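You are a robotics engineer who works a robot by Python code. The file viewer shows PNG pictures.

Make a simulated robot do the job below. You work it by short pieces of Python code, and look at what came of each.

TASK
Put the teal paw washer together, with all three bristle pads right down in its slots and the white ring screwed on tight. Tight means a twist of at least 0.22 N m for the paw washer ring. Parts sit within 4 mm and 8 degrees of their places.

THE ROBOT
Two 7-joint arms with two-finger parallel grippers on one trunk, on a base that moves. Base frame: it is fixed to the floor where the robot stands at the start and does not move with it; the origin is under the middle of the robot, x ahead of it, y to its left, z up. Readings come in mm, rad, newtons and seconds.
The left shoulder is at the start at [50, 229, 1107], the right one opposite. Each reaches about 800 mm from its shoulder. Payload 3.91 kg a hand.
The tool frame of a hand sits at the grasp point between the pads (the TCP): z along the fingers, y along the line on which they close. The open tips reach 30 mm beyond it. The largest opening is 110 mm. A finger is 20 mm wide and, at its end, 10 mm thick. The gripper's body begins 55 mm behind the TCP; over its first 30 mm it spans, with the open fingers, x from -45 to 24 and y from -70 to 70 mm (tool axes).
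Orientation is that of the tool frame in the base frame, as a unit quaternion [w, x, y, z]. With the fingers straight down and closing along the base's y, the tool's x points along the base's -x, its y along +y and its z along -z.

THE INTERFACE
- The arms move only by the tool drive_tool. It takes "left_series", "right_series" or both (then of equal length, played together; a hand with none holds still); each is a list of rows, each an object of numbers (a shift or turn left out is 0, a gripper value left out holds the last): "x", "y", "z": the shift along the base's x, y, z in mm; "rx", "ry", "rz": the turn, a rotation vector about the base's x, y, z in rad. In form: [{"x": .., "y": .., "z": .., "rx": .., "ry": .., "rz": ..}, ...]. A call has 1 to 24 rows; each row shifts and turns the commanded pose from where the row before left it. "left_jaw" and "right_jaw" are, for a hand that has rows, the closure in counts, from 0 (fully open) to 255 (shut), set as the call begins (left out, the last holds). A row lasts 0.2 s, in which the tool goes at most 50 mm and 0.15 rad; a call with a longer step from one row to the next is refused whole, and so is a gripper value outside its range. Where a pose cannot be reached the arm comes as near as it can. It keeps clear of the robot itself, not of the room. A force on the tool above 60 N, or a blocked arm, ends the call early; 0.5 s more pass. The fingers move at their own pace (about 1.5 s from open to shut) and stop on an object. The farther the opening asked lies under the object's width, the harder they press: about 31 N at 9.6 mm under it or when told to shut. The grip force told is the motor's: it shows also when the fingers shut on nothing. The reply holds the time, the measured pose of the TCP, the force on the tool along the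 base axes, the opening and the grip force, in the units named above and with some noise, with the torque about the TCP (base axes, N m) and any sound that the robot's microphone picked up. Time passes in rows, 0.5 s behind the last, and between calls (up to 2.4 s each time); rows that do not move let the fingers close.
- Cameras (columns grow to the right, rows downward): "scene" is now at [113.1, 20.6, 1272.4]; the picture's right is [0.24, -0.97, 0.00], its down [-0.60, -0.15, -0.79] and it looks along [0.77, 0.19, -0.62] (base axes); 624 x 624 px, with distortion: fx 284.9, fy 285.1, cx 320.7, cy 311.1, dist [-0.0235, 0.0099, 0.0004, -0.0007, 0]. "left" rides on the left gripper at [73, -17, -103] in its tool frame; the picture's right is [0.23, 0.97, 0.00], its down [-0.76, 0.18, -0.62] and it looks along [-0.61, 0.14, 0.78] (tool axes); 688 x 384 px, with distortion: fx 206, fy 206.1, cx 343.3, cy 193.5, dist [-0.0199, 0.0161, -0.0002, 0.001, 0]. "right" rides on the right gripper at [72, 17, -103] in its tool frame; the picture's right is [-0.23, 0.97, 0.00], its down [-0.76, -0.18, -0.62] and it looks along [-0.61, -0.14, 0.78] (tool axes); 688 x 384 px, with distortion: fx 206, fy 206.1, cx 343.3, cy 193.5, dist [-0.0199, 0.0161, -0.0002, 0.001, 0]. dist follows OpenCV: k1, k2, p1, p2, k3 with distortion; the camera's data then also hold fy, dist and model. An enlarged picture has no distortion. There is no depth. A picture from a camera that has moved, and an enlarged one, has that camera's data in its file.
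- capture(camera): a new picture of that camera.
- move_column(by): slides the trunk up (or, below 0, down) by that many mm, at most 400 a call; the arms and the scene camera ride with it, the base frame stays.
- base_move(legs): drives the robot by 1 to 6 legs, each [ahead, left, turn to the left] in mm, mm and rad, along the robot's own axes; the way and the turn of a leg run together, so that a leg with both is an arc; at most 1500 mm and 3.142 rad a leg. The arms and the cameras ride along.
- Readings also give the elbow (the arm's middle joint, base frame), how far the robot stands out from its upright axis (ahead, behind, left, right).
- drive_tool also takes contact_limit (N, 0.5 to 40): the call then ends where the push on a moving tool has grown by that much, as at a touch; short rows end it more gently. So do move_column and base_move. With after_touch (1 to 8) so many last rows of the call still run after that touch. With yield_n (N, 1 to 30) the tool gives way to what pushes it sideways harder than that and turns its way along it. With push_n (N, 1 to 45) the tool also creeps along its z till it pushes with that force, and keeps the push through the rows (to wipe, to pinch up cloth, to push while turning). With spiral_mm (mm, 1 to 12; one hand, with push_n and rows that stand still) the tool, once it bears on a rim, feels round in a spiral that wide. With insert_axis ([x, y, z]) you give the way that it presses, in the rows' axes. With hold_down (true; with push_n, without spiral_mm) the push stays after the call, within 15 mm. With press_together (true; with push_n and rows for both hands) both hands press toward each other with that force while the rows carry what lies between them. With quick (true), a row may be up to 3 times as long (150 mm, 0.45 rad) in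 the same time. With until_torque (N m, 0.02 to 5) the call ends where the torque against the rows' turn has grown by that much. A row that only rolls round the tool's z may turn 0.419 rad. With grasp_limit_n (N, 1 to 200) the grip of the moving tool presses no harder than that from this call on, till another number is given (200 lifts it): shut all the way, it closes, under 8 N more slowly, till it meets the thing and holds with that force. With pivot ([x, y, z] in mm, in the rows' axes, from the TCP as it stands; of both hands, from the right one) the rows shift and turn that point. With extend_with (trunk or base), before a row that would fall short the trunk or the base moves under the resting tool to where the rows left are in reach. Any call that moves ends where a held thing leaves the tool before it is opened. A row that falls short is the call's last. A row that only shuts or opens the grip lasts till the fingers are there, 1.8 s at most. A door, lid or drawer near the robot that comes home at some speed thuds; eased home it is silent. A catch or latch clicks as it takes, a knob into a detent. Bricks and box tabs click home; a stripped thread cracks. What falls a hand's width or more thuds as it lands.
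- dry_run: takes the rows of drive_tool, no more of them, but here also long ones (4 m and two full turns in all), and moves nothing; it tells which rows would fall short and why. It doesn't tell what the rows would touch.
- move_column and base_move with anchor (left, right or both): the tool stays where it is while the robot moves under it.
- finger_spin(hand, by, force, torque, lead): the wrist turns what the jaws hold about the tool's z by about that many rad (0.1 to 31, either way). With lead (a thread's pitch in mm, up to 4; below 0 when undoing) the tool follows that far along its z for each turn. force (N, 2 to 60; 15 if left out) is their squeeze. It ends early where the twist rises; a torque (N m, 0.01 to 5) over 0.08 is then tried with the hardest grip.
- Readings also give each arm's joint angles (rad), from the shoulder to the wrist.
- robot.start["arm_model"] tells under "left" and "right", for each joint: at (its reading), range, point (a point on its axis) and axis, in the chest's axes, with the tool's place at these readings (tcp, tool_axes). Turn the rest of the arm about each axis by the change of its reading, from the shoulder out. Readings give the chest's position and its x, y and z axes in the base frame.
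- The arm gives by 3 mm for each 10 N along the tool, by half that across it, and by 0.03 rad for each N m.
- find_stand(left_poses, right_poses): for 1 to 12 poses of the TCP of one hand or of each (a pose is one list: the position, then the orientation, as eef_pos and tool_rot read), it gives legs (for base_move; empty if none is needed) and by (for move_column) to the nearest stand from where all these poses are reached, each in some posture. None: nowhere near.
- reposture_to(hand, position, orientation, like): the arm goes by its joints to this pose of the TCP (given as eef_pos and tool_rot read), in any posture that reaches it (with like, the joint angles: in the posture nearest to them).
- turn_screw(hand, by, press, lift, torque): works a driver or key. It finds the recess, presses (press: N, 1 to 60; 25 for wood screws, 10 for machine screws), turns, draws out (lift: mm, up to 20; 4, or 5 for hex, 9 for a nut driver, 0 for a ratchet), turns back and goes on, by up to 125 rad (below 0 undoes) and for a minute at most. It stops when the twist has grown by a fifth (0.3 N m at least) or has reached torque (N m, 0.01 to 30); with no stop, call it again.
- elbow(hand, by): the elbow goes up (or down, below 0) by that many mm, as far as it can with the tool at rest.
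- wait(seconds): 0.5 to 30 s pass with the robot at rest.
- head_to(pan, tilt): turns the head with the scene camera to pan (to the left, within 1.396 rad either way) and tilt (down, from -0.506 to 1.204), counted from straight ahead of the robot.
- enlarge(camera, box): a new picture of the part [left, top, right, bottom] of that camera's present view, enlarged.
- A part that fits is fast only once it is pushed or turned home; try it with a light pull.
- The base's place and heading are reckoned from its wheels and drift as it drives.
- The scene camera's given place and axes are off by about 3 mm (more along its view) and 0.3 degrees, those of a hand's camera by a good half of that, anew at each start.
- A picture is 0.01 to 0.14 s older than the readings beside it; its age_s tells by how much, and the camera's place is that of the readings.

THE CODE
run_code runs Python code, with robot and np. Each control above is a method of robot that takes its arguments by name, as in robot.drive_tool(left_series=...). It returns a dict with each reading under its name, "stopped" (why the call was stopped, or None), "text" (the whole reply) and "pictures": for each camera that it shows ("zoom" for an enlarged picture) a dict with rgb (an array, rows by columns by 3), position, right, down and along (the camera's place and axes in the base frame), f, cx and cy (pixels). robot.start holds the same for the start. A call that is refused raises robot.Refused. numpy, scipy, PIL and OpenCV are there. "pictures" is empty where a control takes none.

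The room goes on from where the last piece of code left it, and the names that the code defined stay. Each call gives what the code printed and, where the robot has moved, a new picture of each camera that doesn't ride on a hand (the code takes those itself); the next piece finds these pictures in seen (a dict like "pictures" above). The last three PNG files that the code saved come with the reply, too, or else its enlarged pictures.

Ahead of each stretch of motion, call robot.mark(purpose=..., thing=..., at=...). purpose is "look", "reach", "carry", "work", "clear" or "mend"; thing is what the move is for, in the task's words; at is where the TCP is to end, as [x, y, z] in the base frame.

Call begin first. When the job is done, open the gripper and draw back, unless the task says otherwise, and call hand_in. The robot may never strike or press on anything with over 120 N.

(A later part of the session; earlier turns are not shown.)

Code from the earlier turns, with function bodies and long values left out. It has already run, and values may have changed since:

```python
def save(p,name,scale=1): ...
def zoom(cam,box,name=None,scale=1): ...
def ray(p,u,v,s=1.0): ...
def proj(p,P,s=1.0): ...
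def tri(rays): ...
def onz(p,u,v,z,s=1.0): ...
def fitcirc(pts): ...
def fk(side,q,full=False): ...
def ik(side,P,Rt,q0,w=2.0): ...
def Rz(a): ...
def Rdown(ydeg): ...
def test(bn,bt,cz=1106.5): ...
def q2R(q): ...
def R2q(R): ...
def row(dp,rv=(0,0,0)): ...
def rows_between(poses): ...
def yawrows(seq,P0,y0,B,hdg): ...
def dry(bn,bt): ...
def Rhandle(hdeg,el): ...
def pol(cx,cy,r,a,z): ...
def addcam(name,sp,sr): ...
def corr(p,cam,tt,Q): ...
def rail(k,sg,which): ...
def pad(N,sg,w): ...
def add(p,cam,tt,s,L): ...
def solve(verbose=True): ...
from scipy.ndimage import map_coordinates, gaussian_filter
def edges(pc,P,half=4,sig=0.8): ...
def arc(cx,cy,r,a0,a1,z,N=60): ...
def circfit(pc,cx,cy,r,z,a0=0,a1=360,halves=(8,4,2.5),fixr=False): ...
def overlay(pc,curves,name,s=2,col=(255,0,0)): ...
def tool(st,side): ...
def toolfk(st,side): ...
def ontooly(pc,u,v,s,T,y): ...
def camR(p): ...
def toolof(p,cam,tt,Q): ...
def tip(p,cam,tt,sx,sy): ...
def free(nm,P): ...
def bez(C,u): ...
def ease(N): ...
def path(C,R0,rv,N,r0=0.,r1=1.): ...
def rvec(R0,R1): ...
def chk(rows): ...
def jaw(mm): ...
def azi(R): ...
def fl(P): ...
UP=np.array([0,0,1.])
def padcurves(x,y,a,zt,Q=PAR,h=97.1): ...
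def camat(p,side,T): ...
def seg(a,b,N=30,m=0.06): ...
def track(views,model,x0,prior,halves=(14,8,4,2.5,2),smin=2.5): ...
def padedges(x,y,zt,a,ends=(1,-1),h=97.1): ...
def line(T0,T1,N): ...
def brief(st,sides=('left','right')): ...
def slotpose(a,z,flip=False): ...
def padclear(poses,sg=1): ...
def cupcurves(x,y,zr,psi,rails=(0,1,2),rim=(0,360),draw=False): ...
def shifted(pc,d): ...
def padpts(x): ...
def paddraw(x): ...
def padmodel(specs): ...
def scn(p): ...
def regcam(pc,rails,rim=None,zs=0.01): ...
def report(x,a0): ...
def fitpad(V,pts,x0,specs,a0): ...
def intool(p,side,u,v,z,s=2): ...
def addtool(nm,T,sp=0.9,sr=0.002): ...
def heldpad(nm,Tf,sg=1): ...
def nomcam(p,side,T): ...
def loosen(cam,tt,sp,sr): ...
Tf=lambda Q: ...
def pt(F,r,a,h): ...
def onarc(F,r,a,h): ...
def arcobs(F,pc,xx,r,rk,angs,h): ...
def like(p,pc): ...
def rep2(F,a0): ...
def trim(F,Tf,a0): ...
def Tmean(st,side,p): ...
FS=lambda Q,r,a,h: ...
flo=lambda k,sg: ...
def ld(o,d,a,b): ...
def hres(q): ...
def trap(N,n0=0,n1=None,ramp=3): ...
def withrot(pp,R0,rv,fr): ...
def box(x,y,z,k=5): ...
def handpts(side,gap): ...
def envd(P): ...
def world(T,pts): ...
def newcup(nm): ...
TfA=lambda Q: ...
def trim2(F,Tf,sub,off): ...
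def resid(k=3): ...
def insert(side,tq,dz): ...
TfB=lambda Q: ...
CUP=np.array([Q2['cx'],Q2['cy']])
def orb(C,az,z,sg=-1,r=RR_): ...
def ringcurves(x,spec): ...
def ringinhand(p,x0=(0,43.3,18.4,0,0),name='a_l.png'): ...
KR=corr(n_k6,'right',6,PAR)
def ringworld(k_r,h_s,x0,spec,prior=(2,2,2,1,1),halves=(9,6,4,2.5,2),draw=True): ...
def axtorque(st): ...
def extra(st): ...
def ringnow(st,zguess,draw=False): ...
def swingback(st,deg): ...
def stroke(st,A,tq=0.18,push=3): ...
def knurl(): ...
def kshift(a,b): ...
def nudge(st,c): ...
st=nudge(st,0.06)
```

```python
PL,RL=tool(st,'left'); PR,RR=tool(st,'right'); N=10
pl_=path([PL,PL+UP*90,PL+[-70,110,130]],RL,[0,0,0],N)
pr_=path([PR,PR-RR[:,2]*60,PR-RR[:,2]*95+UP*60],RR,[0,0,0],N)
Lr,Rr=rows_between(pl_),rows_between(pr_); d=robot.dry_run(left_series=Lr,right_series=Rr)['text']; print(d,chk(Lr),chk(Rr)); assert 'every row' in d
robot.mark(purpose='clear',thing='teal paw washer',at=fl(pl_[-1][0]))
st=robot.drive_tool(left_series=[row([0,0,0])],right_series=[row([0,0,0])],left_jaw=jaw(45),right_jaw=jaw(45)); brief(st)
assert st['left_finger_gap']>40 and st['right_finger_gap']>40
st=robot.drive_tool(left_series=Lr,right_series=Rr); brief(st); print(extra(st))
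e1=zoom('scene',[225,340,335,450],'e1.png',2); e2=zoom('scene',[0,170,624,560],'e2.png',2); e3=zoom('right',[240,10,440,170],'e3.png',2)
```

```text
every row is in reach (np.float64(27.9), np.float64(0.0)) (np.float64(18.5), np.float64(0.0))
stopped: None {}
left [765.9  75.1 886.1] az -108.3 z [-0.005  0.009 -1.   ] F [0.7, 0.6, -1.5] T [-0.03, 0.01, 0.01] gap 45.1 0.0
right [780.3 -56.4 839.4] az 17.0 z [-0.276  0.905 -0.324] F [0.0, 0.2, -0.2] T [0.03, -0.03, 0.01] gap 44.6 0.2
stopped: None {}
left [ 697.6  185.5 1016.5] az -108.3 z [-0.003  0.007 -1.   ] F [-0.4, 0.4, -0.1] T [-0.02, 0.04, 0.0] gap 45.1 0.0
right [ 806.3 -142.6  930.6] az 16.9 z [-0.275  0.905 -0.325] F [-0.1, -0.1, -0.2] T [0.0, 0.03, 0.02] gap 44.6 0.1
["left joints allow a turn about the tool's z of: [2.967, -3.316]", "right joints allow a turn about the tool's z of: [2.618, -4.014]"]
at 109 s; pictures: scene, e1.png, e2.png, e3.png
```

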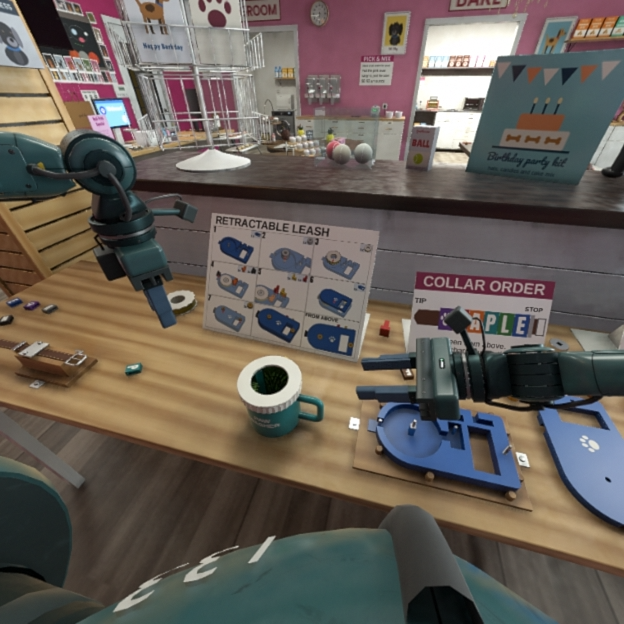

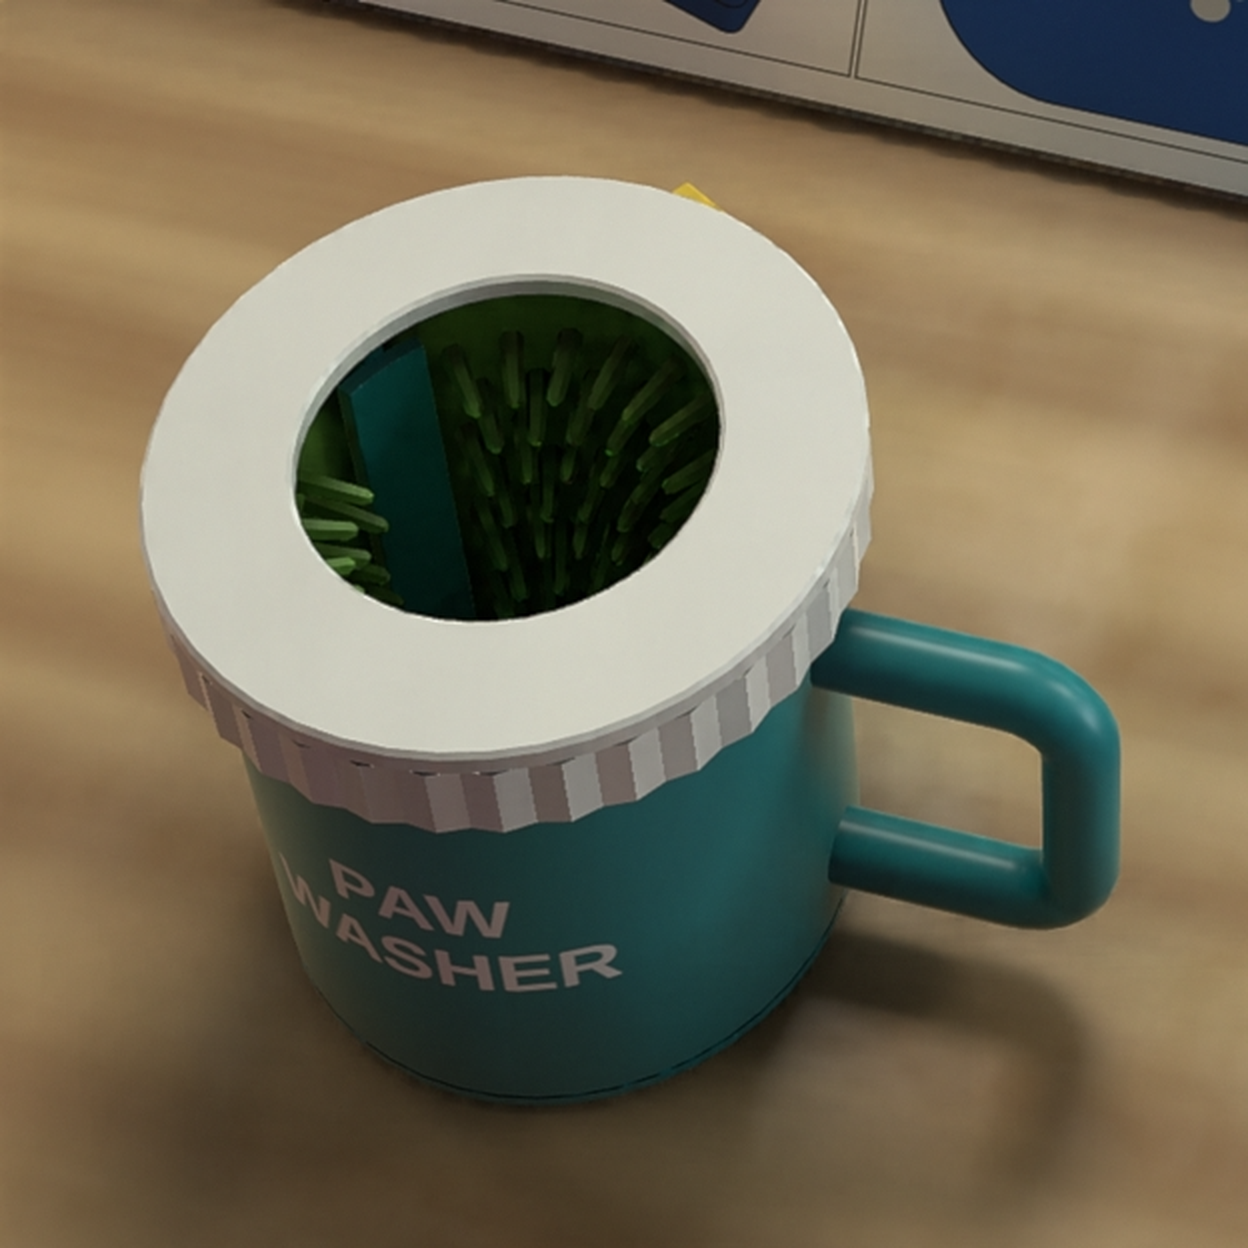

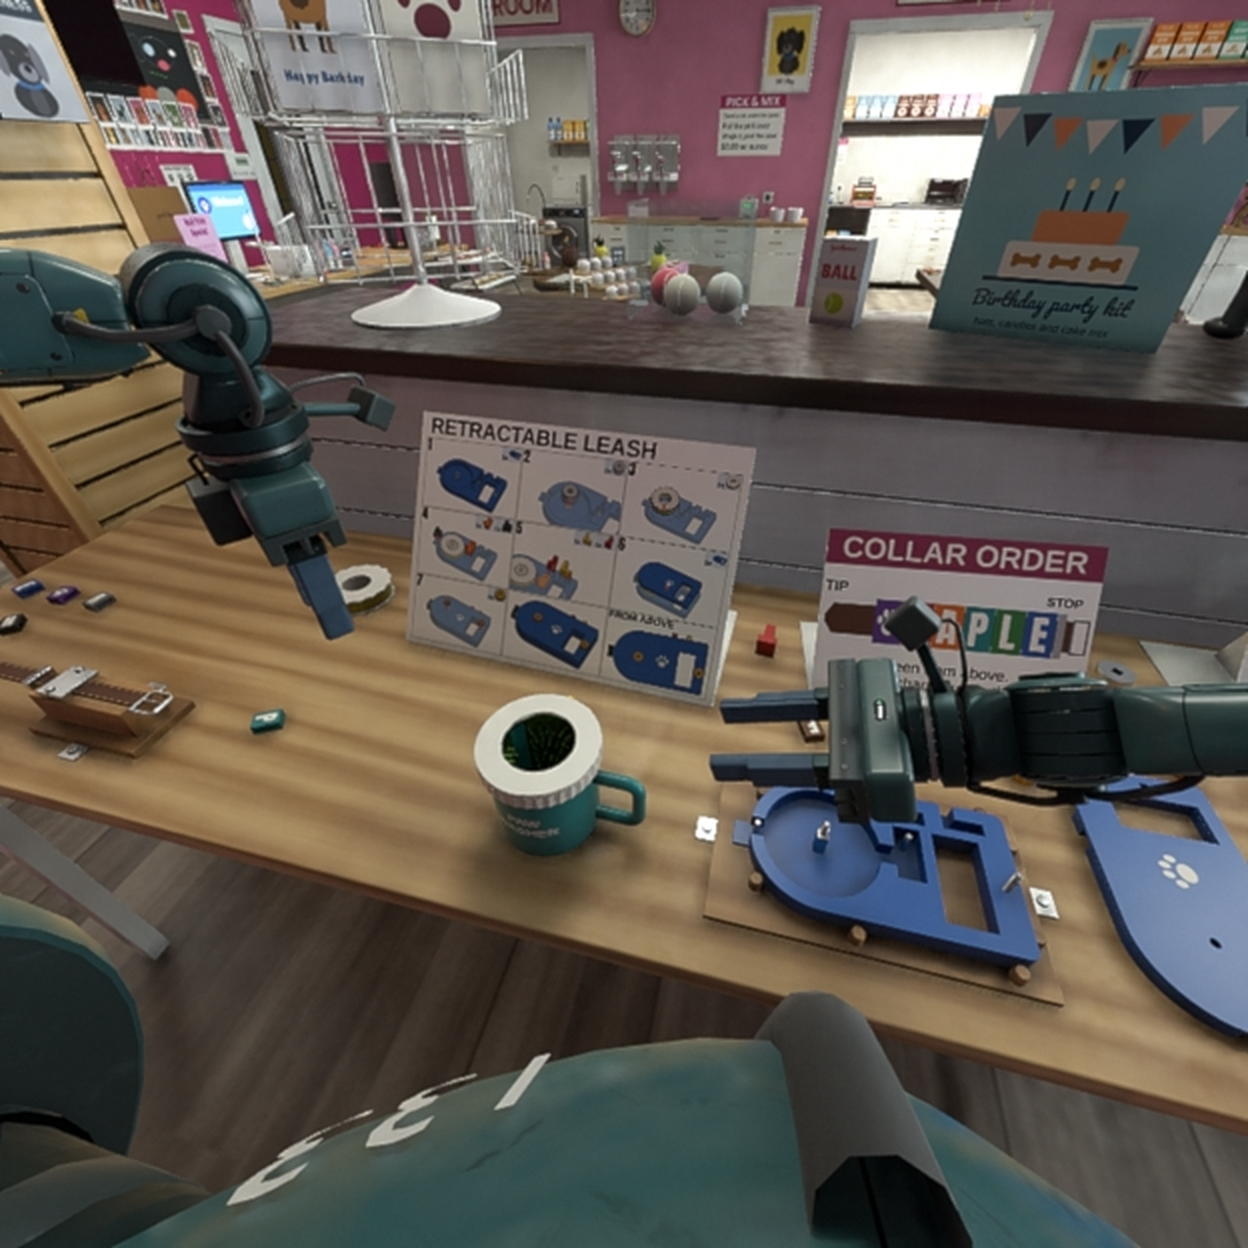

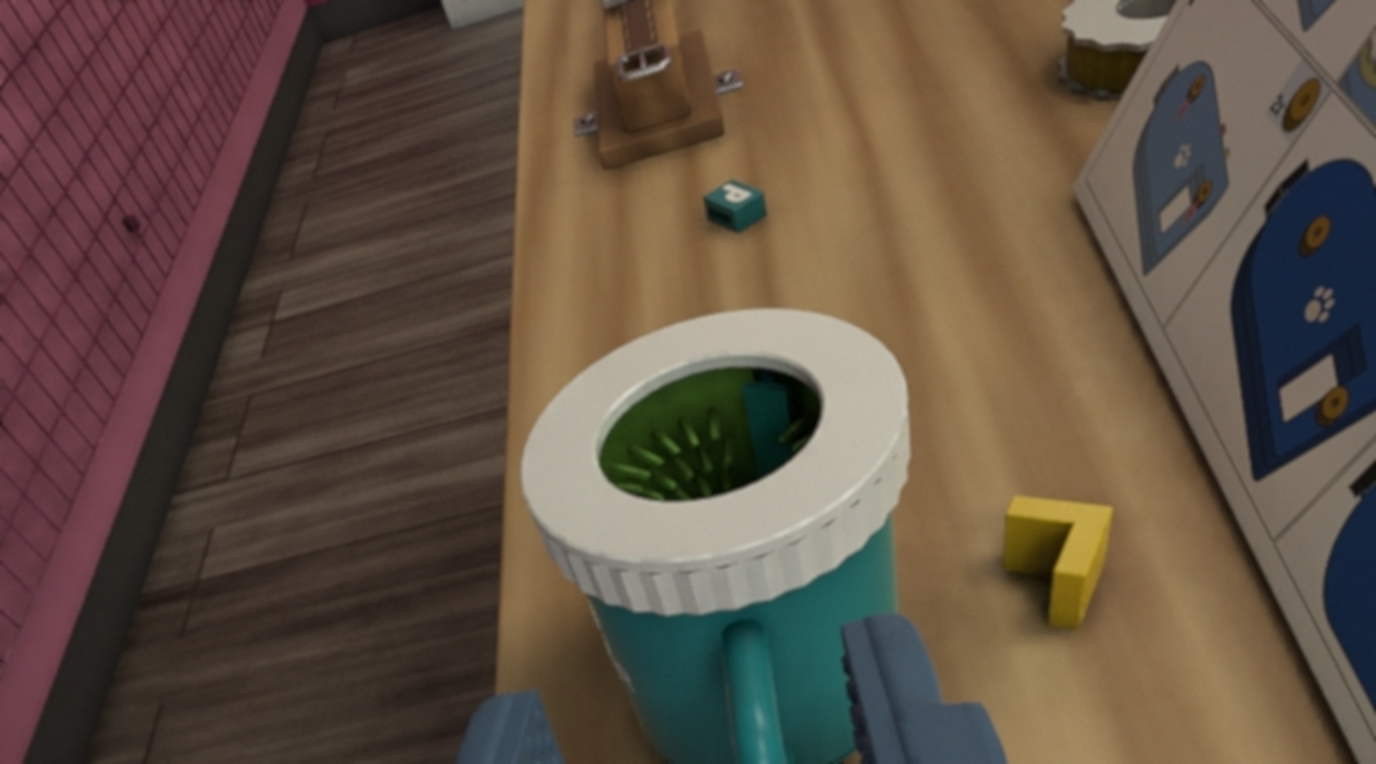

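Request:
hand_in()

```text
Handed in.
```

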